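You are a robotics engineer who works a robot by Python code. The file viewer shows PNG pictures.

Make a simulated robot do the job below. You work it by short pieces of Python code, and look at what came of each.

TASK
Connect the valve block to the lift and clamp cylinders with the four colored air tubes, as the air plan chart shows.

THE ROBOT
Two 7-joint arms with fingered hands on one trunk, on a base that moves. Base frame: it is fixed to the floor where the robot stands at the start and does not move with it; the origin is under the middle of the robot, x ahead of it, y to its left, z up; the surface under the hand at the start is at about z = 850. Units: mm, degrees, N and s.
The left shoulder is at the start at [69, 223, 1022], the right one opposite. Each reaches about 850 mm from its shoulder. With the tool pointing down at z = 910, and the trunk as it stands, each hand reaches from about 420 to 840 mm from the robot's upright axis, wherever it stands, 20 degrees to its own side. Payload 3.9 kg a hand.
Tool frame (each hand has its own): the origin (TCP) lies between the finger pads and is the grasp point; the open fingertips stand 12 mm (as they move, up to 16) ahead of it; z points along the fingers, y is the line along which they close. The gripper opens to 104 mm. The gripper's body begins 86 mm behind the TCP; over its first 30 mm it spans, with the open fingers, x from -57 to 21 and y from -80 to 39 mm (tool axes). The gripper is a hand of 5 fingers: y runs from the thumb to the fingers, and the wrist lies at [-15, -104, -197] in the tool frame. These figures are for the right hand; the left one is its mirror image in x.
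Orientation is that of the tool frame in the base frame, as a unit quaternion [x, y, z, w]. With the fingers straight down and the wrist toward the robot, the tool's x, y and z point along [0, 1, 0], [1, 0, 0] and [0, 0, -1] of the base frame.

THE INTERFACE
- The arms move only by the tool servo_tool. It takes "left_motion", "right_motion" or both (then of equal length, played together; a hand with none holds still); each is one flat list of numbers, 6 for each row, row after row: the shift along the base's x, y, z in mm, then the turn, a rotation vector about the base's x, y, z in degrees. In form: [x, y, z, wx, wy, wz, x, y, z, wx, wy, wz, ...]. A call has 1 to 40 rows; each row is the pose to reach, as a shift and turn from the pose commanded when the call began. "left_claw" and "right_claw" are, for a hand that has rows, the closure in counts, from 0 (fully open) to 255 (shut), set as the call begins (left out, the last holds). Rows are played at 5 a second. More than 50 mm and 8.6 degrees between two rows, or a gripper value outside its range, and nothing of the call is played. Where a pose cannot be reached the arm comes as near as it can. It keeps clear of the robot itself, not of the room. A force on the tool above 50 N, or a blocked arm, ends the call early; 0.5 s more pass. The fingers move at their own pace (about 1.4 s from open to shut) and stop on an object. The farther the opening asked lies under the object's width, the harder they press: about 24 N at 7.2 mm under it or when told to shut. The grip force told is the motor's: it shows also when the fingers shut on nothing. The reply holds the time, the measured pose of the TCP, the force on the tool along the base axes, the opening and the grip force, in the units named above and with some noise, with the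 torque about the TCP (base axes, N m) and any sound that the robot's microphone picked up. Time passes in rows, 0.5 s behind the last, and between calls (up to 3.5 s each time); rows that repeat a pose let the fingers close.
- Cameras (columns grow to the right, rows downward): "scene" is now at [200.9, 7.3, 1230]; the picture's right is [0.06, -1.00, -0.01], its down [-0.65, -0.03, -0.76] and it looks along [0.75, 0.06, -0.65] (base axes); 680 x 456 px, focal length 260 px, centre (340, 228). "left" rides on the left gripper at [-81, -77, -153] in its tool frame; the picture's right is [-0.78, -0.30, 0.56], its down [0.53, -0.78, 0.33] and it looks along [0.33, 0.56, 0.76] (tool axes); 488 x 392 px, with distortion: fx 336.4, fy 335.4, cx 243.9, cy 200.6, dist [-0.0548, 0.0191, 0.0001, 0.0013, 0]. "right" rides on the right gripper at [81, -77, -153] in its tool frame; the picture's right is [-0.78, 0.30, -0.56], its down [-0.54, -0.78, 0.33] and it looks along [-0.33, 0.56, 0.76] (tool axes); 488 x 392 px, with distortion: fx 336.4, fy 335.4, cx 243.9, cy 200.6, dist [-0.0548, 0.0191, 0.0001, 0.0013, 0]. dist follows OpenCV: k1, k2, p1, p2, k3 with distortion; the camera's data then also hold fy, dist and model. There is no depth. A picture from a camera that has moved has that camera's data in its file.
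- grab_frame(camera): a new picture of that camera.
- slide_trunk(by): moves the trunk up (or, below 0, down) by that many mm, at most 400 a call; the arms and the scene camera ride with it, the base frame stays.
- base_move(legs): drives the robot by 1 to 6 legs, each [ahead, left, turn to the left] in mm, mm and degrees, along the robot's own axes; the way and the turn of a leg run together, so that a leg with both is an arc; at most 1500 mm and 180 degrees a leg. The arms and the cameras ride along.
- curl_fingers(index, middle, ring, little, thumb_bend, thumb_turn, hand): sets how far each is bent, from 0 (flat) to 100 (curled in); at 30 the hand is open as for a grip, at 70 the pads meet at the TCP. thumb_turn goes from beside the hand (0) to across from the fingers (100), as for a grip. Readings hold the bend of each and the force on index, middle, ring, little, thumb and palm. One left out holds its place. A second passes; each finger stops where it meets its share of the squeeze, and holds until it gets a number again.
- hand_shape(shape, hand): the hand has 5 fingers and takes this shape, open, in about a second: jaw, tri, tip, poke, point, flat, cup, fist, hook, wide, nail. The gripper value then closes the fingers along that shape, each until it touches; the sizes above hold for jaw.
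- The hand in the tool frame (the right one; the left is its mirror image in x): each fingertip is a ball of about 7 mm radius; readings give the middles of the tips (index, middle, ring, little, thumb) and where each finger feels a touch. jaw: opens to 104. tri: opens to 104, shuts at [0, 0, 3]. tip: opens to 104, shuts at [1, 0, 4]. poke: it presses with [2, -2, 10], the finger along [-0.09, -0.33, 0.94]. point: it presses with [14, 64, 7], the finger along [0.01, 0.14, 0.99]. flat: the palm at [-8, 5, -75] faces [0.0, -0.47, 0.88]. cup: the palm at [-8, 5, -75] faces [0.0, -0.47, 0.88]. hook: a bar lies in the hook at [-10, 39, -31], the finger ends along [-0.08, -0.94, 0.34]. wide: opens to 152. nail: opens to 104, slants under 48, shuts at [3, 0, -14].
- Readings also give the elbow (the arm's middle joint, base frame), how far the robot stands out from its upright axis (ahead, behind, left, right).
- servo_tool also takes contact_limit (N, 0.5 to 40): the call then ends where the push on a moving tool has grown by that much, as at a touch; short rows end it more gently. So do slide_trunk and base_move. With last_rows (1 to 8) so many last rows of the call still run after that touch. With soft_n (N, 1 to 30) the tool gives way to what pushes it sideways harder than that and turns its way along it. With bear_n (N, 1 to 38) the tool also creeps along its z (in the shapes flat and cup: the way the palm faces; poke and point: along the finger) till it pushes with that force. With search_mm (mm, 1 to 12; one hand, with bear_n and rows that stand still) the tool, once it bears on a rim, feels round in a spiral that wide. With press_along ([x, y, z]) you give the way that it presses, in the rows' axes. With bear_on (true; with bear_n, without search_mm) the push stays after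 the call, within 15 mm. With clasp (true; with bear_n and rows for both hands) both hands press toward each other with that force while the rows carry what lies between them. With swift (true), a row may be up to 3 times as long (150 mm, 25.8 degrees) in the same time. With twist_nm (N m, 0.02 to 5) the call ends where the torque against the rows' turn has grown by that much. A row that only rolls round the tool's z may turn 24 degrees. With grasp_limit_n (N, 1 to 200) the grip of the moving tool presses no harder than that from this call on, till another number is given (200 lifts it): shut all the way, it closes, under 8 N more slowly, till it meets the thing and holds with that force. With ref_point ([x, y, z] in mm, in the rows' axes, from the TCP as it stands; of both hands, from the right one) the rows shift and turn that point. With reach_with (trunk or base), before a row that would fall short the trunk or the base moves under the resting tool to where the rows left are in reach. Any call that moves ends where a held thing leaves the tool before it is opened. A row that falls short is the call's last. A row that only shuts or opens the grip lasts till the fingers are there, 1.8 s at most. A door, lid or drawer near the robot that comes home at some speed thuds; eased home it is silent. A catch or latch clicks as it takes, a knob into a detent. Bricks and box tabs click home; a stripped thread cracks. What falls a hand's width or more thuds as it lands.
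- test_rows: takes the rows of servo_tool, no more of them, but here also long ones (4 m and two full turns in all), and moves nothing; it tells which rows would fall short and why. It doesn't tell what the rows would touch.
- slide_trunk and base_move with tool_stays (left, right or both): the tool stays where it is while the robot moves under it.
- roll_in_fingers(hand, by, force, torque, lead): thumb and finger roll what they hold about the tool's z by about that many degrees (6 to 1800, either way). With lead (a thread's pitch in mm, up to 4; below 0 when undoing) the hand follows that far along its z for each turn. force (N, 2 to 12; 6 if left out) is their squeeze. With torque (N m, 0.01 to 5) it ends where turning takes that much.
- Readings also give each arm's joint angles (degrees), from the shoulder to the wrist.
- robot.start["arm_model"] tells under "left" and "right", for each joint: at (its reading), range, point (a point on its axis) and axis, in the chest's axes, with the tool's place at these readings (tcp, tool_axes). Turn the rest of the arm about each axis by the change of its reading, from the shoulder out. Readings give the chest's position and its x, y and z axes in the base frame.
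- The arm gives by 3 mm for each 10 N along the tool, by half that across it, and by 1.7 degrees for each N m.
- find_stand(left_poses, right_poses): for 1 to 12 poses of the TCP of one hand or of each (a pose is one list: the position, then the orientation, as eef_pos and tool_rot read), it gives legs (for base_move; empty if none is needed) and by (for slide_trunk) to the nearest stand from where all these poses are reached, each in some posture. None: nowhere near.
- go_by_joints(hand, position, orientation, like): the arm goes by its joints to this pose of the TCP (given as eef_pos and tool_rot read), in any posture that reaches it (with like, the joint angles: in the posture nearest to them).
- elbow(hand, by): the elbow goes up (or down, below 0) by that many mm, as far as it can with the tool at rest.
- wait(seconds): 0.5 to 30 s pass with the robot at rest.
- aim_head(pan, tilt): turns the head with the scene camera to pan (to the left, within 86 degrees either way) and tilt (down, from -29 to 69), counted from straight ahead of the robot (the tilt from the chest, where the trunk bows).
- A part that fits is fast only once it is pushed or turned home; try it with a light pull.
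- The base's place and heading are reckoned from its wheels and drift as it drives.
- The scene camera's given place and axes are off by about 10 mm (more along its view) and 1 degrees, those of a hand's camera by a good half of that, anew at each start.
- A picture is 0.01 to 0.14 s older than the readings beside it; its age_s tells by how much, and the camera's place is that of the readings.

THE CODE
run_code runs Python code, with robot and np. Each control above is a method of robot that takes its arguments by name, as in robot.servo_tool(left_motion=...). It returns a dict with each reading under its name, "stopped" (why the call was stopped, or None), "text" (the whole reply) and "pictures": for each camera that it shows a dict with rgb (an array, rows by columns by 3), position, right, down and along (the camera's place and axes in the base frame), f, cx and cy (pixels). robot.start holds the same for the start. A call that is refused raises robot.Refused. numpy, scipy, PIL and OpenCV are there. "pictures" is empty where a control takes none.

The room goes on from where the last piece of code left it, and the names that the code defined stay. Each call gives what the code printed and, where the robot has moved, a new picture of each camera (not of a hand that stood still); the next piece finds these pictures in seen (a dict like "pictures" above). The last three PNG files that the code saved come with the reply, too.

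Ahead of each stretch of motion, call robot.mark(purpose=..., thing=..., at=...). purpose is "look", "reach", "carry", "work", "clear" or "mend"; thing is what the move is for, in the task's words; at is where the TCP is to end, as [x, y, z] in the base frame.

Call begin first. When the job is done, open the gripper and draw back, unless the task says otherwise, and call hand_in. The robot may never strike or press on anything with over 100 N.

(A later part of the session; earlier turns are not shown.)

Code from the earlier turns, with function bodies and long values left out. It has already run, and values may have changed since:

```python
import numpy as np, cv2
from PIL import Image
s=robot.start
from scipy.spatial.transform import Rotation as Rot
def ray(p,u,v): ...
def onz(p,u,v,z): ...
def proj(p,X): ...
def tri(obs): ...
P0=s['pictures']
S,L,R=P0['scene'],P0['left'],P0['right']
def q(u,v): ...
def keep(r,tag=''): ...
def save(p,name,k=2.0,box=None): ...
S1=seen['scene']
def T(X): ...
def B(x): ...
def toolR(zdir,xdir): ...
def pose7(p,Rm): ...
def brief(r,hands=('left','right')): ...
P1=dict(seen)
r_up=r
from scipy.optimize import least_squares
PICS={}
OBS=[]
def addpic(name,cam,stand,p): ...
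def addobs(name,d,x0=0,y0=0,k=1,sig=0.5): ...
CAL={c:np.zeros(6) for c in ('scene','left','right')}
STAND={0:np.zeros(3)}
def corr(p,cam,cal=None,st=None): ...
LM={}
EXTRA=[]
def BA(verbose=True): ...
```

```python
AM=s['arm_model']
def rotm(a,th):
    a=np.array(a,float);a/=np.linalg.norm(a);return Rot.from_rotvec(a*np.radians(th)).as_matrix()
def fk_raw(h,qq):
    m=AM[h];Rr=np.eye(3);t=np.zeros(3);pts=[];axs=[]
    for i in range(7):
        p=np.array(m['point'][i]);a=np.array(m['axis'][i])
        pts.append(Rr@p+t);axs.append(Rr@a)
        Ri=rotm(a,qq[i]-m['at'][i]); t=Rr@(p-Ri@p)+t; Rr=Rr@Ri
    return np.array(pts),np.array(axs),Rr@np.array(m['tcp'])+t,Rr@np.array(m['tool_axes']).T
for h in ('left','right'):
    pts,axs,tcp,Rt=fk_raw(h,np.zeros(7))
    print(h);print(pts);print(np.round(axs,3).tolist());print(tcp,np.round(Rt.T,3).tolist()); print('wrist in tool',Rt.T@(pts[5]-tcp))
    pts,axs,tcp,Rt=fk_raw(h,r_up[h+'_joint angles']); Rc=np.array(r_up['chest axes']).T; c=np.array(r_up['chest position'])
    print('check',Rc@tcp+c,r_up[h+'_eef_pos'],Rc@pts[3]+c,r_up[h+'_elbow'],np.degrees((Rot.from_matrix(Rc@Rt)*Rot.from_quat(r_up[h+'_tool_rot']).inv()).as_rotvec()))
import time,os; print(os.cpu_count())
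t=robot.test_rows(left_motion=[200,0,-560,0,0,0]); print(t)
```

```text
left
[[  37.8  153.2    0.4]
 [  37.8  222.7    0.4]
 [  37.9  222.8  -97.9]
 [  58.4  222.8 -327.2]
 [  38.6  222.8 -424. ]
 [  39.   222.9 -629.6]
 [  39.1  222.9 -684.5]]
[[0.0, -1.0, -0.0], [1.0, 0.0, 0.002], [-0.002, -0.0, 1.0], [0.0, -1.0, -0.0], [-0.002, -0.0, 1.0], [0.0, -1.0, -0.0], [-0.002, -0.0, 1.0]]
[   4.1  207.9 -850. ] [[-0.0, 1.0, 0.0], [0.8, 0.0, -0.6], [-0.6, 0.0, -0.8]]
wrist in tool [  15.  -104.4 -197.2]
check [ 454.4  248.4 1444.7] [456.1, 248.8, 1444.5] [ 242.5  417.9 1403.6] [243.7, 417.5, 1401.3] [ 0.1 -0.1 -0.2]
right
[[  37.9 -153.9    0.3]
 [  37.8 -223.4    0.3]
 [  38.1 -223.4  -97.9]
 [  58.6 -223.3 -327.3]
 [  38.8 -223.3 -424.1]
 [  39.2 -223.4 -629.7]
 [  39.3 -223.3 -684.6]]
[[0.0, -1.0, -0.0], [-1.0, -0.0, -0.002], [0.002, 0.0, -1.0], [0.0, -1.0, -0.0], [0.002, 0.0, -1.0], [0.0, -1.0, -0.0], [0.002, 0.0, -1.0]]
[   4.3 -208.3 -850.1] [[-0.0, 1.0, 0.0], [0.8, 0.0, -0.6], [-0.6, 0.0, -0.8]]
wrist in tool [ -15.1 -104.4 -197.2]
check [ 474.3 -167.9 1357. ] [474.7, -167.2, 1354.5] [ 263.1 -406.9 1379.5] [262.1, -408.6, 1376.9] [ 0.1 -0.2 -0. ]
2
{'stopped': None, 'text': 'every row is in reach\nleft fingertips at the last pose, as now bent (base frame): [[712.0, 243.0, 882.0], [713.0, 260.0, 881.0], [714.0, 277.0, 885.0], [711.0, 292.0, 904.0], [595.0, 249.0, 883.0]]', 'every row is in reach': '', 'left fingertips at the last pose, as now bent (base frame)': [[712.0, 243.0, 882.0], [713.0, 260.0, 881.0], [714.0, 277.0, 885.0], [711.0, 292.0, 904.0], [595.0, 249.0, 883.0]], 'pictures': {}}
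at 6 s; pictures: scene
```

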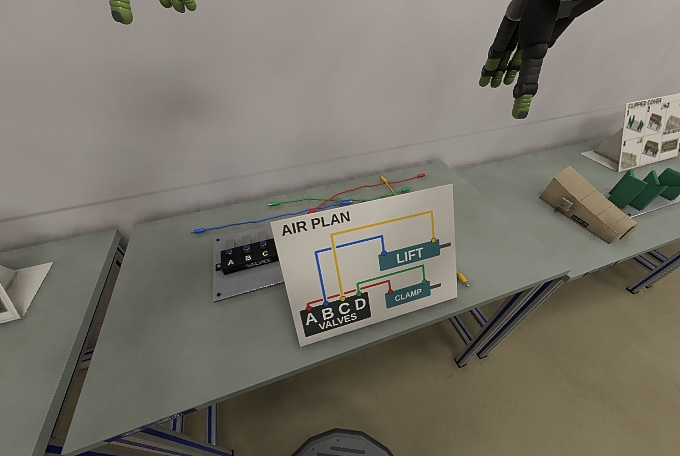

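```python
src=r'''
import numpy as np
from scipy.spatial.transform import Rotation as Rot
def Rx(t):
    c,s=np.cos(t),np.sin(t);o=np.ones_like(c);z=0*c;return np.stack([np.stack([o,z,z],-1),np.stack([z,c,-s],-1),np.stack([z,s,c],-1)],-2)
def Ry(t):
    c,s=np.cos(t),np.sin(t);o=np.ones_like(c);z=0*c;return np.stack([np.stack([c,z,s],-1),np.stack([z,o,z],-1),np.stack([-s,z,c],-1)],-2)
def Rz(t):
    c,s=np.cos(t),np.sin(t);o=np.ones_like(c);z=0*c;return np.stack([np.stack([c,-s,z],-1),np.stack([s,c,z],-1),np.stack([z,z,o],-1)],-2)
SG={'left':1,'right':-1}
LO=np.array([-66,-23,-147,2,-164,-115,-172.]);HI=np.array([170,147,147,144,164,115,172.])
UA=np.array([20.3,0,-327.6]);FA=np.array([-19.7,0,-302.4])
RT0=np.array([[0,1,0],[.7986,0,-.6018],[-.6018,0,-.7986]]).T
def WT(h): return np.array([15.*SG[h],-104.4,-197.2])
def SH(h): return np.array([37.8,223.*SG[h],0.3])
def chest(st):
    # st=(bu,bv,heading deg rel. table, trunk 0..241 above start) -> pose in table frame
    if isinstance(st,dict): return st['c'],st['R']
    f=st[3]/241.; pitch=np.radians(12*(1-f)); Rb=Rz(np.radians(np.array(float(st[2]))))
    return np.array([st[0],st[1],0])+Rb@np.array([31.8-58.4*f,0,1030.4+245.7*f]),Rb@Ry(np.array(pitch))
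def fk(h,q,st):
    q=np.radians(np.array(q,float));g=SG[h];c,Rc=chest(st)
    R3=Rc@Ry(-q[...,0])@Rx(g*q[...,1])@Rz(g*q[...,2]);R4=R3@Ry(-q[...,3]);R7=R4@Rz(g*q[...,4])@Ry(-q[...,5])@Rz(g*q[...,6])
    S=c+Rc@SH(h);E=S+R3@UA;W=E+R4@FA;Rt=R7@RT0
    return S,E,W,W-Rt@WT(h),Rt
def wrap(a): return (a+180)%360-180
def ik(h,p,Rt,st,sw):
    """sw: swivel angles (deg; 0 = elbow down, 90 = out, 180 = up). returns q (n,2,7),S,E,W"""
    g=SG[h];c,Rc=chest(st);Wt=p+Rt@WT(h);S=c+Rc@SH(h);w=Rc.T@(Wt-S);d=np.linalg.norm(w)
    a,b=np.linalg.norm(UA),np.linalg.norm(FA);cs=(d*d-a*a-b*b)/(2*a*b)
    if abs(cs)>1: return None
    q4=np.arccos(cs)+np.arctan2(20.3,327.6)+np.arctan2(19.7,302.4)
    R4=Ry(np.array(-q4));w0=UA+R4@FA;n0=w0/np.linalg.norm(w0);e0=UA-n0*(UA@n0);e0/=np.linalg.norm(e0)
    n=w/d;dn=np.array([0,0,-1.])+n*n[2];dn/=np.linalg.norm(dn);ou=np.cross(n,dn)*g
    sw=np.radians(np.atleast_1d(sw).astype(float));e=np.cos(sw)[:,None]*dn+np.sin(sw)[:,None]*ou
    F=np.stack([np.broadcast_to(n,e.shape),e,np.cross(n,e)],-1);F0=np.stack([n0,e0,np.cross(n0,e0)],-1);R3=F@F0.T
    q2=np.arcsin(np.clip(-R3[:,1,2],-1,1));q1=np.arctan2(R3[:,0,2],R3[:,2,2]);q3=np.arctan2(R3[:,1,0],R3[:,1,1])
    q1,q2,q3=-np.degrees(q1),g*np.degrees(q2),g*np.degrees(q3)
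    M=np.swapaxes(R3@R4,1,2)@(Rc.T@Rt@RT0.T)
    bb=np.degrees(np.arccos(np.clip(M[:,2,2],-1,1)));aa=np.degrees(np.arctan2(M[:,1,2],M[:,0,2]));cc=np.degrees(np.arctan2(M[:,2,1],-M[:,2,0]))
    Q=np.zeros((len(sw),2,7));Q[:,:,0]=q1[:,None];Q[:,:,1]=q2[:,None];Q[:,:,2]=q3[:,None];Q[:,:,3]=np.degrees(q4)
    Q[:,0,4:]=np.stack([g*aa,-bb,g*cc],1);Q[:,1,4:]=np.stack([wrap(g*aa+180),bb,wrap(g*cc+180)],1)
    return Q,S,S+(R3@UA)@Rc.T,Wt
def swivel(h,S,E,W,st):
    c,Rc=chest(st);n=Rc.T@(W-S);n/=np.linalg.norm(n);dn=np.array([0,0,-1.])+n*n[2];dn/=np.linalg.norm(dn);ou=np.cross(n,dn)*SG[h];e=Rc.T@(E-S)
    return np.degrees(np.arctan2(e@ou,e@dn))
def dbox(P,lo,hi):
    d=np.maximum(np.array(lo)-P,P-np.array(hi));return np.linalg.norm(np.maximum(d,0),axis=-1)+np.minimum(d.max(-1),0)
TRI=np.array([[322,850.],[492,850],[486,1124]])
def dchart(P):
    x=P[...,[0,2]];dd=[];ins=np.ones(P.shape[:-1],bool)
    for i in range(3):
        a,b=TRI[i],TRI[(i+1)%3];ab=b-a;t=np.clip((x-a)@ab/(ab@ab),0,1);dd.append(np.linalg.norm(x-a-t[...,None]*ab,axis=-1))
        ins&=(ab[0]*(x[...,1]-a[1])-ab[1]*(x[...,0]-a[0]))>0
    d2=np.min(dd,0)*np.where(ins,-1,1);dv=np.maximum(-433-P[...,1],P[...,1]+8)
    return np.hypot(np.maximum(d2,0),np.maximum(dv,0))+np.minimum(np.maximum(d2,dv),0)
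BOX=[([521,-412,850],[764,185,860]),([595,-45,850],[700,158,893]),([683,-335,850],[727,-123,900]),([560,-287,850],[607,-135,903]),([697,-385,868],[716,-335,892]),([575,-335,868],[594,-287,894])]
PORTS=dict(A=(638.5,128.2,903.7),B=(639.1,79.6,903.7),C=(639.7,31.7,903.7),D=(640.5,-16.7,903.7),Lrear=(703.9,-144.2,915.7),Lrod=(706.5,-314.2,915.7),Crear=(583.5,-155.3,918.2),Crod=(584.7,-264.8,918.2))
def dlow(P):
    d=dbox(P,[290,-2000,800],[924,2000,849])
    for lo,hi in BOX: d=np.minimum(d,dbox(P,lo,hi))
    for p in PORTS.values(): d=np.minimum(d,dbox(P,[p[0]-9,p[1]-9,860],[p[0]+9,p[1]+9,p[2]]))
    return d
def dbig(P): return np.minimum(dchart(P),930-P[...,0])
HS=np.array([[-15,-104,-197,48],[-15,-75,-158,42],[-17,-45,-125,40],[-2,-15,-105,24],[-34,-15,-105,24],[5,18,-88,17],[-14,18,-88,17],[-30,18,-88,17],[-43,14,-90,15],[6,38,-45,11],[0,-52,-95,22],[0,-40,-45,13],[-12,25,-38,11],[-28,25,-40,11],[-45,20,-48,11],[-12,-5,-35,9],[-28,-5,-38,9],[-43,-3,-45,9],[81,-77,-153,25],[45,-77,-153,18]],float)
def hpts(h,p,Rt):
    X=HS[:,:3]*[-SG[h],1,1];return p+X@Rt.T,HS[:,3]
def armclear(S,E,W):
    t=np.linspace(0,1,9)[:,None,None]
    P1=S+t*(E-S);P2=E+t*(W-E)
    return np.minimum((np.minimum(dbig(P1),dlow(P1))-58).min(0),(np.minimum(dbig(P2),dlow(P2))-50).min(0))
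SW=np.arange(0,181,7.5)
def best(h,p,Rt,st,sw=SW,branch=None):
    o=ik(h,p,Rt,st,sw)
    if o is None: return None
    Q,S,E,W=o;m=np.minimum(Q-LO,HI-Q);m[...,3]=np.minimum(m[...,3],Q[...,3]-20);m=m.min(-1);c=armclear(S,E,W)
    sc=np.minimum(np.minimum(c[:,None],60),3*np.minimum(m,20))
    if branch is not None: sc[:,1-branch]=-999
    i,j=np.unravel_index(sc.argmax(),sc.shape);return sc[i,j],c[i],m[i,j],sw[i],Q[i,j],E[i]
def handclear(h,p,Rt):
    P,r=hpts(h,p,Rt);return (dbig(P)-r).min(),(dlow(P)-r).min()
def plugdir(h,opt,a):
    # plug direction (toward its tip) in the tool frame; b: toward the little finger, a: toward the index side
    a=np.radians(a);sx=SG[h]*(1 if opt=='b' else -1);return np.array([sx*np.cos(a),0,np.sin(a)])
def pickR(h,opt,a,d):
    d=np.array([d[0],d[1],0.]);d/=np.linalg.norm(d);pt=plugdir(h,opt,a);dn=np.array([-np.sign(pt[0])*pt[2],0,abs(pt[0])])
    A=np.stack([pt,dn,np.cross(pt,dn)],1);z=np.array([0,0,-1.]);Bm=np.stack([d,z,np.cross(d,z)],1);return Bm@A.T
def insR(h,pt,yaw):
    # yaw: heading (table frame) of the tool's z seen from above
    pt=np.array(pt,float);pt/=np.linalg.norm(pt);f=np.array([0,0,1.])-pt*pt[2];f/=np.linalg.norm(f)
    y=np.radians(yaw);d=np.array([np.cos(y),np.sin(y),0]);z=np.array([0,0,-1.])
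    return np.stack([z,d,np.cross(z,d)],1)@np.stack([pt,f,np.cross(pt,f)],1).T
'''
open('kin.py','w').write(src)
import importlib,sys; sys.path.insert(0,'.'); import kin; importlib.reload(kin)
st0=(0,0,-24,241)
for h in ('left','right'):
    S_,E_,W_,p_,R_=kin.fk(h,r_up[h+'_joint angles'],st0); sw=kin.swivel(h,S_,E_,W_,st0)
    print(p_,T(r_up[h+'_eef_pos']),E_,T(r_up[h+'_elbow']),sw); print(kin.ik(h,p_,R_,st0,[sw])[0],r_up[h+'_joint angles'])
plugs=dict(bL=((815,230),(0,1)),bR=((792,-276),(0,-1)),gL=((874,-34),(0,1)),gR=((797,-526),(0,-1)),rL=((781,-152),(-.4,.9)),rR=((860,-634),(0,-1)),yF=((886,-474),(1,0)),yN=((376,-475),(-1,0)))
stands=[(150-abs(hd)*1.2,bv,hd,tk) for bv in (-480,-370,-260,-150,-40,70) for hd in (-40,-20,0,20,40) for tk in (0,80,160,241)]
t0=time.time()
for n,(c,d) in plugs.items():
    for h in ('left','right'):
        for opt in 'ba':
            line=''
            for a in (20,45):
                Rt=kin.pickR(h,opt,a,d);p=np.array([*c,858.]);hc=kin.handclear(h,p,Rt)
                res=[(kin.best(h,p,Rt,st),st) for st in stands];res=[x for x in res if x[0]]
                if not res or hc[0]<0: line+=f' a{a}: --- ';continue
                b_,st=max(res,key=lambda x:x[0][0]); line+=f' a{a}: sc {b_[0]:.0f} n_ok {sum(x[0][0]>15 for x in res)} hc {hc[0]:.0f},{hc[1]:.0f} st {st} sw {b_[3]}|'
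            print(n,h,opt,line)
print(time.time()-t0)
```

```text
[ 515.9   41.9 1444.8] [ 517.9   41.8 1444.5] [ 391.5  283.1 1403.8] [ 392.4  282.3 1401.3] 59.51094969279272
[[[ 116.4   39.4  -56.2   82.9   77.2 -115.2   38. ]
  [ 116.4   39.4  -56.2   82.9 -102.8  115.2 -142. ]]] [116.4, 39.4, -56.2, 82.9, 77.2, -115.2, 38.0]
[ 365.1 -345.6 1357. ] [ 365.7 -345.8 1354.5] [  75.1 -478.2 1379.6] [  73.2 -479.9 1376.9] 74.49335616846955
[[[ 110.5   37.2  -65.4   95.1   77.8 -105.1   53.5]
  [ 110.5   37.2  -65.4   95.1 -102.2  105.1 -126.5]]] [110.5, 37.2, -65.4, 95.1, -102.2, 105.1, -126.5]
bL left b  a20: sc 60 n_ok 54 hc 66,37 st (102.0, -260, -40, 160) sw 67.5| a45: sc 60 n_ok 55 hc 66,16 st (102.0, -260, -40, 160) sw 75.0|
bL left a  a20: ---  a45: --- 
bL right b  a20: ---  a45: --- 
bL right a  a20: sc 53 n_ok 4 hc 66,26 st (102.0, 70, 40, 241) sw 127.5| a45: sc 37 n_ok 1 hc 66,0 st (102.0, 70, 40, 241) sw 135.0|
bR left b  a20: ---  a45: --- 
bR left a  a20: sc 60 n_ok 34 hc 89,12 st (102.0, -260, -40, 241) sw 120.0| a45: sc 22 n_ok 33 hc 89,-0 st (102.0, -480, -40, 80) sw 165.0|
bR right b  a20: sc 60 n_ok 32 hc 89,12 st (102.0, -260, 40, 241) sw 120.0| a45: sc 43 n_ok 12 hc 89,-10 st (102.0, -150, 40, 241) sw 127.5|
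bR right a  a20: ---  a45: --- 
gL left b  a20: sc 60 n_ok 30 hc 7,37 st (102.0, -260, -40, 241) sw 127.5| a45: sc 56 n_ok 11 hc 7,26 st (102.0, 70, -40, 0) sw 120.0|
gL left a  a20: ---  a45: --- 
gL right b  a20: ---  a45: --- 
gL right a  a20: sc 56 n_ok 10 hc 7,26 st (102.0, 70, 40, 241) sw 127.5| a45: sc 37 n_ok 3 hc 7,0 st (102.0, -40, 40, 241) sw 142.5|
gR left b  a20: ---  a45: --- 
gR left a  a20: sc 60 n_ok 11 hc 84,26 st (102.0, -480, -40, 241) sw 120.0| a45: sc 39 n_ok 4 hc 84,0 st (102.0, -480, -40, 241) sw 127.5|
gR right b  a20: sc 60 n_ok 64 hc 84,37 st (150.0, -480, 0, 0) sw 90.0| a45: sc 60 n_ok 48 hc 84,-8 st (126.0, -480, 20, 0) sw 127.5|
gR right a  a20: ---  a45: --- 
rL left b  a20: sc 60 n_ok 22 hc 95,11 st (102.0, -370, -40, 241) sw 120.0| a45: sc 45 n_ok 6 hc 89,17 st (102.0, -480, -40, 241) sw 127.5|
rL left a  a20: ---  a45: --- 
rL right b  a20: ---  a45: --- 
rL right a  a20: sc 60 n_ok 30 hc 92,11 st (126.0, -480, 20, 0) sw 82.5| a45: sc 28 n_ok 23 hc 82,0 st (126.0, -480, 20, 0) sw 67.5|
rR left b  a20: ---  a45: --- 
rR left a  a20: sc 40 n_ok 2 hc 21,26 st (102.0, -480, -40, 241) sw 127.5| a45: sc 25 n_ok 1 hc 21,0 st (102.0, -480, -40, 241) sw 142.5|
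rR right b  a20: sc 60 n_ok 40 hc 21,37 st (150.0, -480, 0, 0) sw 67.5| a45: sc 60 n_ok 36 hc 21,26 st (150.0, -480, 0, 0) sw 82.5|
rR right a  a20: ---  a45: --- 
yF left b  a20: sc 13 n_ok 0 hc 7,37 st (102.0, -480, -40, 241) sw 112.5| a45: sc 47 n_ok 4 hc 35,-4 st (102.0, -480, -40, 241) sw 135.0|
yF left a  a20: ---  a45: sc 2 n_ok 0 hc 61,0 st (102.0, -480, -40, 160) sw 135.0|
yF right b  a20: sc 47 n_ok 18 hc 7,37 st (126.0, -480, 20, 0) sw 52.5| a45: sc 60 n_ok 38 hc 35,26 st (150.0, -480, 0, 0) sw 75.0|
yF right a  a20: ---  a45: sc 37 n_ok 28 hc 61,0 st (126.0, -480, 20, 0) sw 105.0|
yN left b  a20: ---  a45: --- 
yN left a  a20: ---  a45: --- 
yN right b  a20: ---  a45: --- 
yN right a  a20: ---  a45: --- 
5.017782688140869
at 6 s; pictures: none, as the robot has not moved
```

```python
PORTS=kin.PORTS
def ins_scan(h,port,a,st,opt='b',yaws=range(-180,180,15),hs=(18,50)):
    out=[]
    for yaw in yaws:
        Rt=kin.insR(h,kin.plugdir(h,opt,a),yaw);sc=1e9
        for dz in hs:
            p=np.array(PORTS[port])+[0,0,dz];hc=kin.handclear(h,p,Rt);b_=kin.best(h,p,Rt,st)
            if b_ is None: sc=-999;break
            sc=min(sc,b_[0],hc[0],hc[1]*6)
        if sc>-999: out.append((sc,yaw,b_[3],b_[4]))
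    return sorted(out,key=lambda x:-x[0])
t0=time.time()
for h,sts in (('left',[(110,70,-35,80),(110,-40,-35,160),(110,-150,-35,241),(110,-260,-35,241),(110,-370,-35,241),(150,-150,0,241),(150,-370,0,241)]),('right',[(110,-480,35,80),(126,-480,20,0),(110,-370,35,241),(110,-260,35,241),(110,-150,35,241),(150,-150,0,241),(150,-370,0,241)])):
    for st in sts:
        print(h,st)
        line='   picks: '
        for n,(c,d) in plugs.items():
            b_=kin.best(h,np.array([*c,858.]),kin.pickR(h,'b',40,d),st)
            if b_ and b_[0]>0 and kin.handclear(h,np.array([*c,858.]),kin.pickR(h,'b',40,d))[0]>0: line+=f'{n} {b_[0]:.0f} sw{b_[3]:.0f}; '
        print(line); line='   ins: '
        for port in PORTS:
            o=ins_scan(h,port,40,st); ok=sorted(x[1] for x in o if x[0]>20)
            if ok: line+=f'{port} {o[0][0]:.0f}@{o[0][1]} sw{o[0][2]:.0f} [{ok[0]}..{ok[-1]}]; '
        print(line)
print(time.time()-t0)
```

```text
left (110, 70, -35, 80)
   picks: bL 60 sw98; gL 18 sw22; 
   ins: A 60@-180 sw90 [-180..165]; B 60@-180 sw75 [-180..165]; C 60@-180 sw68 [-180..165]; D 60@-180 sw60 [-180..165]; Lrear 60@-150 sw52 [-165..-75]; Lrod 60@-135 sw45 [-135..-75]; Crear 60@-180 sw60 [-180..165]; Crod 60@-165 sw60 [-180..-120]; 
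left (110, -40, -35, 160)
   picks: bL 60 sw60; gL 32 sw82; 
   ins: A 60@-165 sw82 [-180..165]; B 60@-180 sw105 [-180..165]; C 60@-180 sw90 [-180..165]; D 60@-180 sw82 [-180..165]; Lrear 60@-150 sw22 [-165..15]; Lrod 60@-135 sw52 [-150..-75]; Crear 60@-180 sw52 [-180..165]; Crod 60@-165 sw45 [-180..-120]; 
left (110, -150, -35, 241)
   picks: bL 60 sw22; gL 32 sw135; 
   ins: A 60@-150 sw90 [-165..75]; B 60@-165 sw112 [-165..75]; C 60@-165 sw90 [-180..90]; D 60@-165 sw75 [-180..75]; Lrear 60@-150 sw52 [-150..45]; Lrod 60@-135 sw112 [-150..-75]; Crear 60@-180 sw60 [-180..165]; Crod 60@-165 sw82 [-180..165]; 
left (110, -260, -35, 241)
   picks: bL 60 sw60; gL 44 sw135; rL 38 sw128; 
   ins: A 60@-120 sw68 [-120..90]; B 60@-135 sw82 [-135..75]; C 60@-135 sw68 [-150..75]; D 60@-150 sw82 [-165..75]; Lrear 60@-135 sw75 [-150..60]; Lrod 60@-120 sw112 [-150..30]; Crear 60@-180 sw98 [-180..165]; Crod 60@-165 sw105 [-180..165]; 
left (110, -370, -35, 241)
   picks: bL 24 sw158; gL 46 sw135; rL 52 sw128; yF 31 sw135; 
   ins: A 60@-75 sw22 [-90..105]; B 60@-45 sw45 [-105..90]; C 45@-75 sw38 [-120..90]; D 60@-120 sw60 [-135..75]; Lrear 52@-120 sw120 [-135..75]; Lrod 60@-135 sw120 [-150..45]; Crear 55@-180 sw120 [-180..165]; Crod 60@165 sw120 [-180..165]; 
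left (150, -150, 0, 241)
   picks: bL 55 sw8; 
   ins: A 60@-120 sw30 [-135..75]; B 60@-135 sw45 [-135..60]; C 60@-135 sw30 [-135..-45]; D 60@-135 sw22 [-150..-60]; Lrear 60@-120 sw38 [-120..-90]; Lrod 22@-105 sw128 [-105..-105]; Crear 60@-150 sw52 [-165..-120]; Crod 30@-150 sw128 [-150..-135]; 
left (150, -370, 0, 241)
   picks: 
   ins: A 60@-75 sw8 [-90..-15]; B 60@-45 sw30 [-90..-30]; C 45@-75 sw22 [-105..75]; D 43@-75 sw45 [-120..75]; Lrear 25@-105 sw128 [-105..45]; Lrod 28@-120 sw128 [-120..-105]; Crear 23@-135 sw128 [-135..75]; Crod 26@-165 sw128 [-165..-150]; 
right (110, -480, 35, 80)
   picks: gR 60 sw112; rR 60 sw82; yF 60 sw60; 
   ins: D 45@120 sw90 [105..135]; Lrear 60@90 sw75 [75..150]; Lrod 60@90 sw60 [75..165]; Crear 60@135 sw60 [-180..165]; Crod 60@-180 sw45 [-180..165]; 
right (126, -480, 20, 0)
   picks: gR 60 sw120; rR 60 sw98; yF 60 sw75; 
   ins: D 27@120 sw98 [120..120]; Lrear 60@105 sw68 [75..135]; Lrod 60@90 sw75 [75..165]; Crear 60@135 sw75 [120..165]; Crod 60@-180 sw60 [-180..165]; 
right (110, -370, 35, 241)
   picks: gR 60 sw45; rR 60 sw8; yF 60 sw0; 
   ins: C 28@120 sw128 [120..120]; D 46@120 sw120 [105..135]; Lrear 60@105 sw82 [75..135]; Lrod 60@90 sw45 [-30..150]; Crear 60@135 sw90 [-180..165]; Crod 60@-180 sw52 [-180..165]; 
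right (110, -260, 35, 241)
   picks: bR 42 sw128; gR 60 sw75; rR 60 sw52; yF 60 sw45; 
   ins: A 36@120 sw120 [120..120]; B 48@120 sw120 [105..135]; C 57@120 sw120 [105..150]; D 60@120 sw120 [105..150]; Lrear 60@105 sw105 [90..150]; Lrod 60@90 sw75 [-45..150]; Crear 60@150 sw98 [-180..165]; Crod 60@-180 sw82 [-180..165]; 
right (110, -150, 35, 241)
   picks: bR 49 sw128; gR 57 sw128; rR 44 sw142; 
   ins: A 59@120 sw120 [105..150]; B 59@120 sw120 [105..150]; C 60@120 sw112 [105..165]; D 60@135 sw112 [105..165]; Lrear 59@120 sw112 [-30..150]; Lrod 60@105 sw75 [-45..150]; Crear 60@165 sw112 [-180..165]; Crod 60@-180 sw112 [-180..165]; 
right (150, -150, 0, 241)
   picks: gR 9 sw135; 
   ins: D 20@120 sw128 [120..120]; Lrear 26@120 sw128 [105..120]; Lrod 60@105 sw75 [-30..120]; Crear 27@165 sw128 [150..165]; Crod 39@135 sw120 [120..165]; 
right (150, -370, 0, 241)
   picks: gR 32 sw60; 
   ins: Lrod 60@90 sw52 [75..120]; Crear 21@135 sw128 [135..135]; Crod 60@135 sw52 [120..150]; 
9.560715913772583
at 6 s; pictures: none, as the robot has not moved
```

```python
from scipy.optimize import minimize
CAMT={'right':(np.array([81,-77,-153.]),np.array([[-0.78,0.30,-0.56],[-0.54,-0.78,0.33],[-0.33,0.56,0.76]]).T),'left':(np.array([-81,-77,-153.]),np.array([[-0.78,-0.30,0.56],[0.53,-0.78,0.33],[0.33,0.56,0.76]]).T)}
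for h in ('left','right'):
    p=P0[h];Rt=Rot.from_quat(s[h+'_tool_rot']).as_matrix();Rc=np.stack([p['right'],p['down'],p['along']],1)
    print(h,Rt.T@(p['position']-np.array(s[h+'_eef_pos'])),np.round((Rt.T@Rc).T,3).tolist())
    uu,_,vv=np.linalg.svd(Rt.T@Rc); CAMT[h]=(Rt.T@(p['position']-np.array(s[h+'_eef_pos'])),uu@vv)
def vcam(h,p,Rt):
    c,Rc=CAMT[h];Rc=Rt@Rc;o={k_:v_ for k_,v_ in P0[h].items() if k_!='rgb'};o.update(position=p+Rt@c,right=Rc[:,0],down=Rc[:,1],along=Rc[:,2]);return o
stB=(0,0,0,241); q0=np.array(r_up['right_joint angles'])
def cost(qq):
    S_,E_,W_,p_,R_=kin.fk('right',qq,stB);px=proj(vcam('right',p_,R_),np.array([[60,60,850.]]))[0]
    return ((qq-q0)**2*np.array([2,2,2,2,1,1,1])).sum()/400+((px-[110,200])**2).sum()/400+(np.maximum(0,np.maximum(kin.LO+12-qq,qq-kin.HI+12))**2).sum()+max(0,1250-p_[2])**2/50+max(0,380-p_[0])**2/50
o=minimize(cost,q0);qq=o.x;print(qq,o.fun);S_,E_,W_,p_,R_=kin.fk('right',qq,stB);print(E_,W_,p_,np.round(R_.T,2),vcam('right',p_,R_)['position'])
print(proj(vcam('right',p_,R_),np.array([[0,150,850],[0,-150,850],[120,0,850],[0,0,1000],[0,0,600.],[145,250,850]])))
Rn=Rot.from_quat(r_up['right_tool_rot']).as_matrix();print(np.degrees(Rot.from_matrix(R_@Rn.T).as_rotvec()))
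lookp,lookR=p_,R_
```

```text
left [ -81.6  -74.1 -152.8] [[-0.777, -0.296, 0.556], [0.535, -0.776, 0.334], [0.332, 0.557, 0.761]]
right [  81.4  -76.3 -152.2] [[-0.776, 0.297, -0.557], [-0.536, -0.776, 0.333], [-0.333, 0.557, 0.761]]
[  99.4   35.8  -75.8   84.5  -56.5  103.2 -140.1] 8.636340356606786
[ 283.7 -398.9 1326.6] [ 478.2 -192.5 1433.4] [ 377.6 -114.8 1249.4] [[-0.3  0.9  0.4]
 [ 0.6  0.5 -0.7]
 [-0.8  0.1 -0.6]] [ 433.8  -92.  1428.1]
[[ 55.5 197.7]
 [137.9 323.4]
 [140.1 227.3]
 [ 37.2 284.5]
 [152.5 236.3]
 [ 79.  112.8]]
[17.  49.8 25.7]
at 6 s; pictures: none, as the robot has not moved
```

```python
from scipy.spatial.transform import Slerp
from scipy.interpolate import CubicSpline, PchipInterpolator
from scipy.spatial.transform import RotationSpline
CUR=dict(r_up)
def upd(r,tag=None):
    global CUR
    if 'time_s' in r: CUR=r
    return r
def pose(h,r=None):
    r=r or CUR; return np.array(r[h+'_eef_pos'],float),Rot.from_quat(r[h+'_tool_rot']).as_matrix()
def path(wps,vmax=35.,wmax=6.5,ease=True,nmin=2):
    """wps: [(p,R)...] incl. start. returns smooth list of (p,R) without the start"""
    ps=np.array([w[0] for w in wps],float);rs=Rot.from_matrix([w[1] for w in wps])
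    d=np.maximum(np.linalg.norm(np.diff(ps,axis=0),axis=1)/vmax,np.degrees((rs[1:]*rs[:-1].inv()).magnitude())/wmax)+1e-6
    t=np.r_[0,np.cumsum(d)];fp=PchipInterpolator(t,ps) if len(t)>2 else (lambda x:ps[0]+np.outer(x/t[-1],ps[1]-ps[0]));fr=Slerp(t,rs)
    tt=np.linspace(0,t[-1],400);P=fp(tt);Q=fr(tt)
    ds=np.maximum(np.linalg.norm(np.diff(P,axis=0),axis=1)/vmax,np.degrees((Q[1:]*Q[:-1].inv()).magnitude())/wmax)+1e-9;sc=np.r_[0,np.cumsum(ds)]
    n=max(nmin,int(np.ceil(sc[-1]+(2 if ease and sc[-1]>2 else 0))));w=np.ones(n)
    if ease and n>=5: w[0]=.45;w[1]=.85;w[-1]=.35;w[-2]=.7
    x=np.interp(np.cumsum(w)/w.sum()*sc[-1],sc,tt);x=np.clip(x,0,t[-1])
    return list(zip(fp(x),fr(x).as_matrix()))
def rows(p0,R0,pts):
    out=[]
    for p,Rm in pts: out+=list(p-p0)+list(np.degrees(Rot.from_matrix(Rm@R0.T).as_rotvec()))
    return [round(float(a),2) for a in out]
p0,R0=pose('right')
rw=rows(p0,R0,path([(p0,R0),(lookp,lookR)]))
print(robot.test_rows(right_motion=rw)['text'])
robot.mark(purpose='look',thing='gap between the trunk and the table edge',at=[float(a) for a in lookp])
r=upd(robot.servo_tool(right_motion=rw)); brief(r); print(r['pictures'].keys())
save(r['pictures']['right'],'a.png',3)
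```

```text
every row is in reach
right fingertips at the last pose, as now bent (base frame): [[405.0, -82.0, 1213.0], [410.0, -96.0, 1205.0], [417.0, -111.0, 1200.0], [435.0, -126.0, 1206.0], [342.0, -144.0, 1289.0]]
t 9.7 stopped: None | base [0.6, -0.1, -0.0] chest [-27.4, 0.8, 1276.8] pitch 0.1 trunk [-391.0, 0.0] out [535.0, 299.0, 499.0, 476.0]
left T [ 517.8   41.9 1444.7] F [-0.7, -0.6, -0.1] Tq [0.0, 0.01, 0.01] w 103.8 gf 0.1 ff [0.1, 0.1, 0.0, 0.0, 0.0, 0.0] q [116.2, 39.6, -56.1, 83.3, 77.3, -115.2, 38.2] elb [ 391.5  284.  1404.4]
right T [ 296.7 -258.1 1253.9] F [0.1, 0.2, 0.2] Tq [0.01, 0.0, 0.0] w 103.5 gf 0.1 ff [0.1, 0.0, 0.1, 0.0, 0.0, 0.0] q [97.3, 35.9, -71.8, 85.3, -58.1, 104.9, -138.5] elb [  98.  -482.8 1318.9]
   right joints allow a turn about the tool's z of : [90.0, -50.0]
dict_keys([])
Traceback (most recent call last):
  File "code14", line 32, in <module>
    save(r['pictures']['right'],'a.png',3)
         ~~~~~~~~~~~~~^^^^^^^^^
KeyError: 'right'
at 10 s; pictures: scene, right
```

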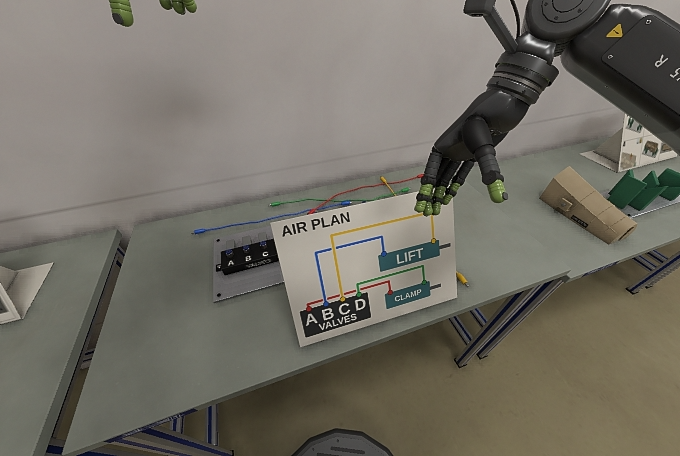

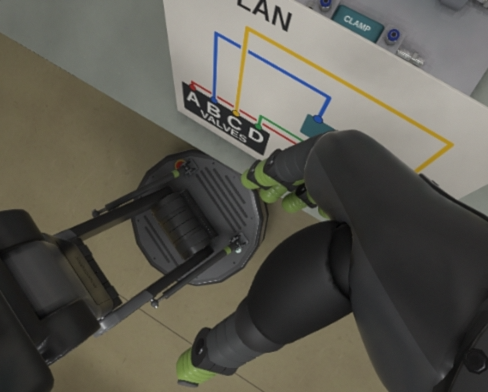

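```python
def grab(cam,n=4):
    ps=[robot.grab_frame(camera=cam)['pictures'][cam] for i in range(n)]
    p=dict(ps[-1]);p['rgb']=np.clip(np.mean([x['rgb'].astype(float) for x in ps],0)+.5,0,255).astype(np.uint8);return p
def overlay(p,lines=(),pts=(),k=3,box=None,name='a.png',gamma=1.0):
    im=p['rgb']
    if gamma!=1: im=(255*(im/255.)**gamma).astype(np.uint8)
    x0,y0=(box[0],box[1]) if box else (0,0)
    I=Image.fromarray(im)
    if box: I=I.crop(box)
    im=np.array(I.resize((int(I.width*k),int(I.height*k)),Image.LANCZOS))
    f=lambda X:((proj(p,X)-[x0,y0]+.5)*k-.5)
    for X,c in lines: cv2.polylines(im,[np.round(f(np.array(X,float))*16).astype(np.int32)],False,c,1,cv2.LINE_AA,4)
    for X,c,t in pts:
        u=f(np.array(X,float))[0];cv2.circle(im,(int(round(u[0])),int(round(u[1]))),3,c,1,cv2.LINE_AA)
        if t: cv2.putText(im,t,(int(u[0])+6,int(u[1])-6),0,.5,c,1,cv2.LINE_AA)
    Image.fromarray(im).save(name)
R2=grab('right');S2=grab('scene');r_look=CUR
th=np.linspace(0,2*np.pi,60)
lines=[(np.c_[rr*np.cos(th),rr*np.sin(th),0*th+850],c) for rr,c in ((100,(255,0,0)),(150,(0,255,0)),(200,(0,128,255)))]+[(np.c_[300*np.cos(th),300*np.sin(th),0*th+200],(255,255,0)),([[0,0,z] for z in range(200,1200,50)],(255,255,255))]
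overlay(R2,lines,[([0,0,z],(255,255,255),str(z)) for z in range(200,1200,100)],k=3.5,gamma=.6)
overlay(S2,k=5,box=(400,0,680,240),name='b.png',gamma=.7)
```

```text
at 10 s; pictures: a.png, b.png
```

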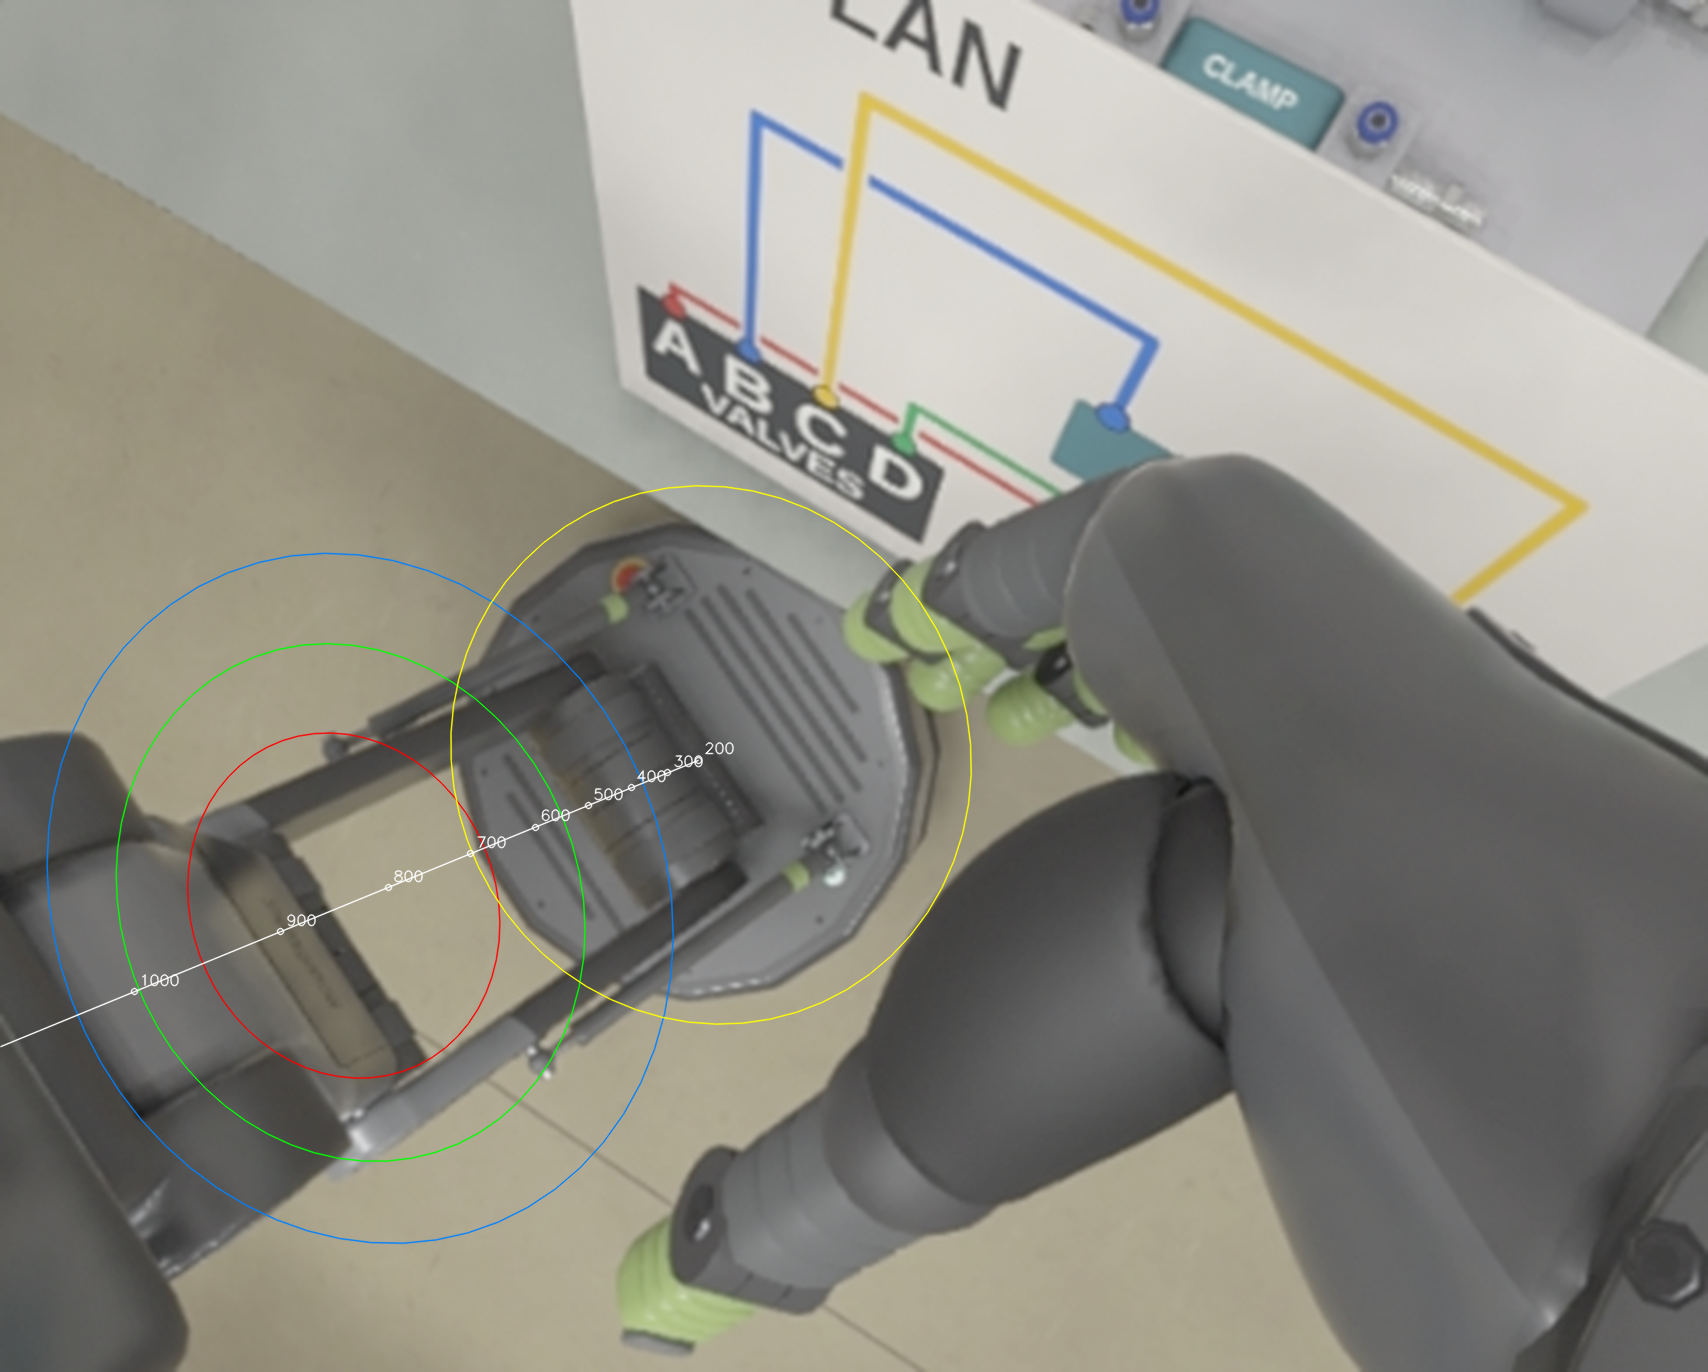

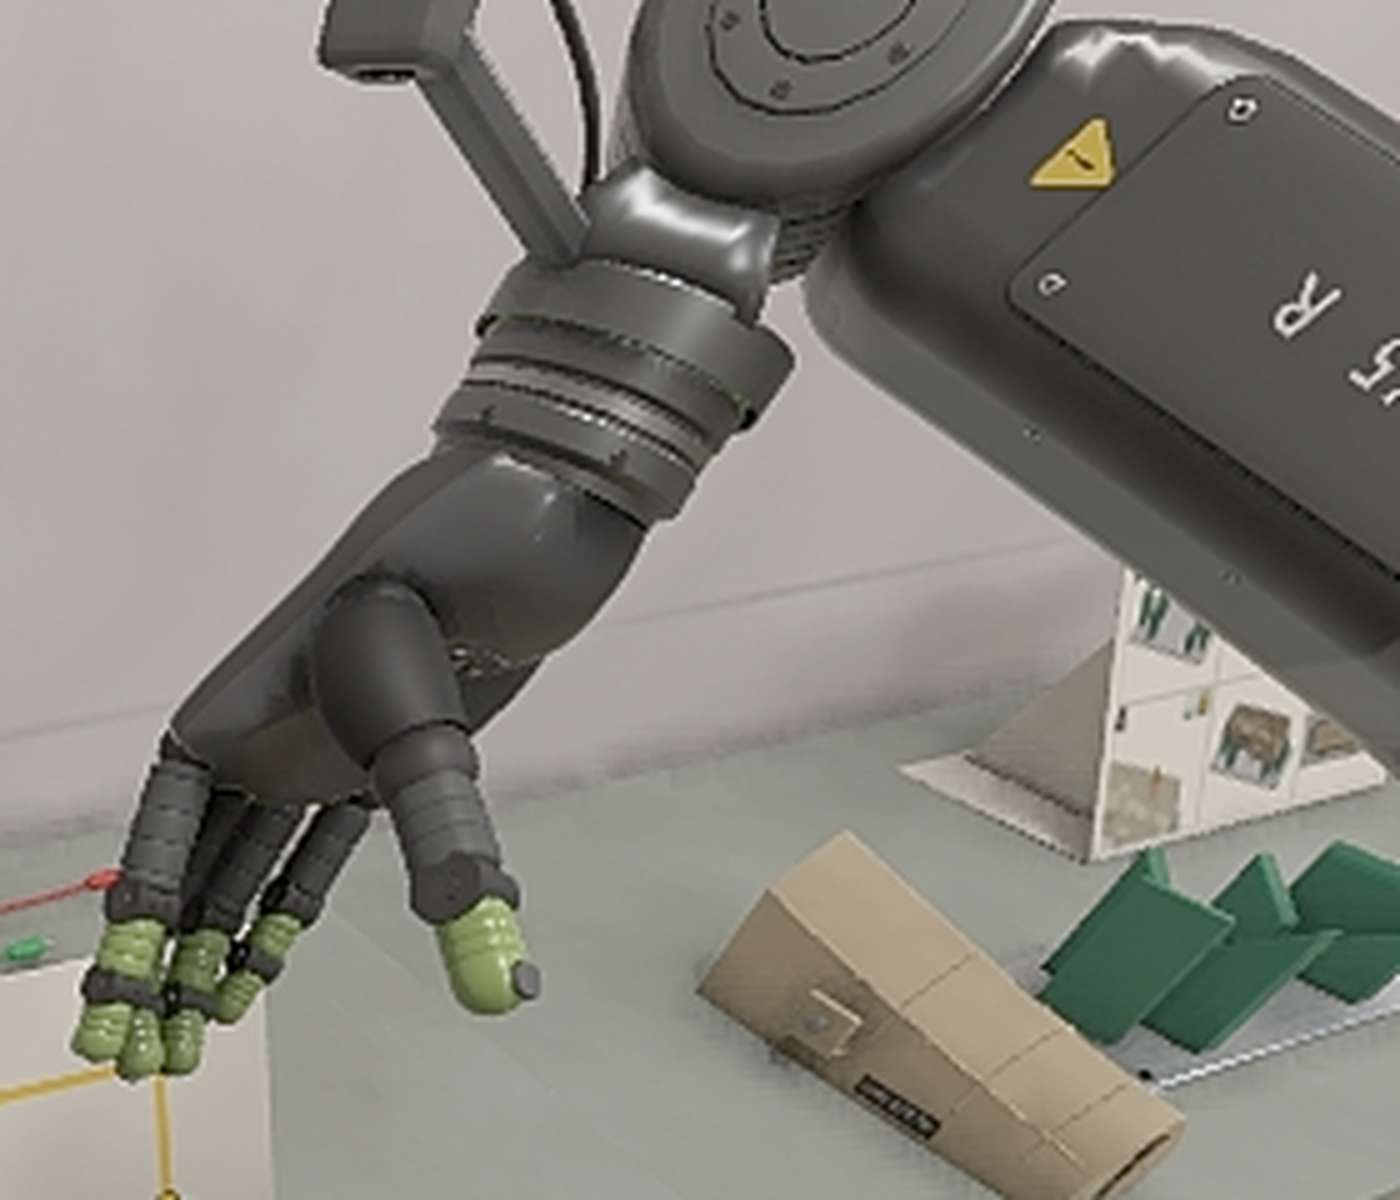

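```python
def report(h,st,opt,a,pl,ports):
    print(h,st);line='   picks: '
    for n in pl:
        c,d=plugs[n];p=np.array([*c,858.]);Rt=kin.pickR(h,opt,a,d);b_=kin.best(h,p,Rt,st)
        line+=f'{n} {b_[0]:.0f} sw{b_[3]:.0f} q{np.round(b_[4]).astype(int).tolist()}; ' if b_ else f'{n} -; '
    print(line);line='   ins: '
    for port in ports:
        o=ins_scan(h,port,a,st,opt);ok=sorted(x[1]%360 for x in o if x[0]>30)
        line+=f'{port} {ok}; '
    print(line)
for st in [(140,-450,-50,241),(140,-450,-70,241),(130,-450,-90,241),(140,-350,-70,241),(140,-500,-70,241),(140,-450,-70,160)]:
    report('left',st,'a',40,['gR','rR','yF','bR'],['Crod','Crear','Lrod','Lrear'])
```

```text
left (140, -450, -50, 241)
   picks: gR 42 sw112 q[40, 74, -81, 91, -9, -24, 156]; rR 40 sw112 q[64, 55, -102, 67, 8, -18, 150]; yF 50 sw128 q[76, 39, -126, 56, -120, 79, 11]; bR 5 sw165 q[137, 83, 145, 84, -84, -38, -114]; 
   ins: Crod [255, 270]; Crear [225, 240]; Lrod [75, 255, 270, 285, 300, 315, 330, 345]; Lrear [285]; 
left (140, -450, -70, 241)
   picks: gR 24 sw105 q[-57, 59, 22, 100, -7, -21, 140]; rR 51 sw112 q[-6, 77, -31, 82, -3, -22, 155]; yF 60 sw120 q[55, 72, -98, 77, -132, 85, 17]; bR -24 sw112 q[-74, 35, 43, 83, 164, -18, -45]; 
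   ins: Crod [135, 150, 165, 180, 195]; Crear []; Lrod []; Lrear [135, 150, 165]; 
left (130, -450, -90, 241)
   picks: gR -15 sw105 q[-71, 29, 42, 98, 3, -11, 122]; rR 58 sw180 q[143, 82, 128, 86, -42, -44, -117]; yF 38 sw105 q[-53, 61, 24, 84, -150, 89, 8]; bR -27 sw112 q[-75, 14, 51, 69, 164, -33, -48]; 
   ins: Crod []; Crear []; Lrod []; Lrear []; 
left (140, -350, -70, 241)
   picks: gR 39 sw105 q[-29, 71, -7, 96, -5, -32, 149]; rR 52 sw112 q[46, 70, -83, 72, 6, -26, 155]; yF 60 sw128 q[73, 55, -121, 60, -117, 83, 16]; bR -17 sw105 q[-69, 39, 40, 94, 93, -5, 27]; 
   ins: Crod [210, 225]; Crear [165, 180, 195]; Lrod [255]; Lrear [90, 105, 120, 135, 150, 165]; 
left (140, -500, -70, 241)
   picks: gR 31 sw172 q[140, 80, 137, 99, -49, -48, -132]; rR 51 sw112 q[-35, 74, -2, 85, -7, -19, 154]; yF 60 sw120 q[34, 78, -78, 82, -137, 84, 17]; bR -22 sw112 q[-73, 34, 45, 75, 164, -27, -47]; 
   ins: Crod [135, 150, 165, 180]; Crear []; Lrod [90]; Lrear []; 
left (140, -450, -70, 160)
   picks: gR 49 sw172 q[153, 63, 127, 112, -43, -50, -127]; rR -6 sw135 q[163, 78, 149, 97, -14, -26, -170]; yF 2 sw112 q[81, 84, -111, 92, 49, -93, -166]; bR -43 sw105 q[-80, 29, 57, 93, 145, -22, -22]; 
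   ins: Crod [150, 165]; Crear []; Lrod [165]; Lrear [];
at 10 s; pictures: none, as the robot has not moved
```

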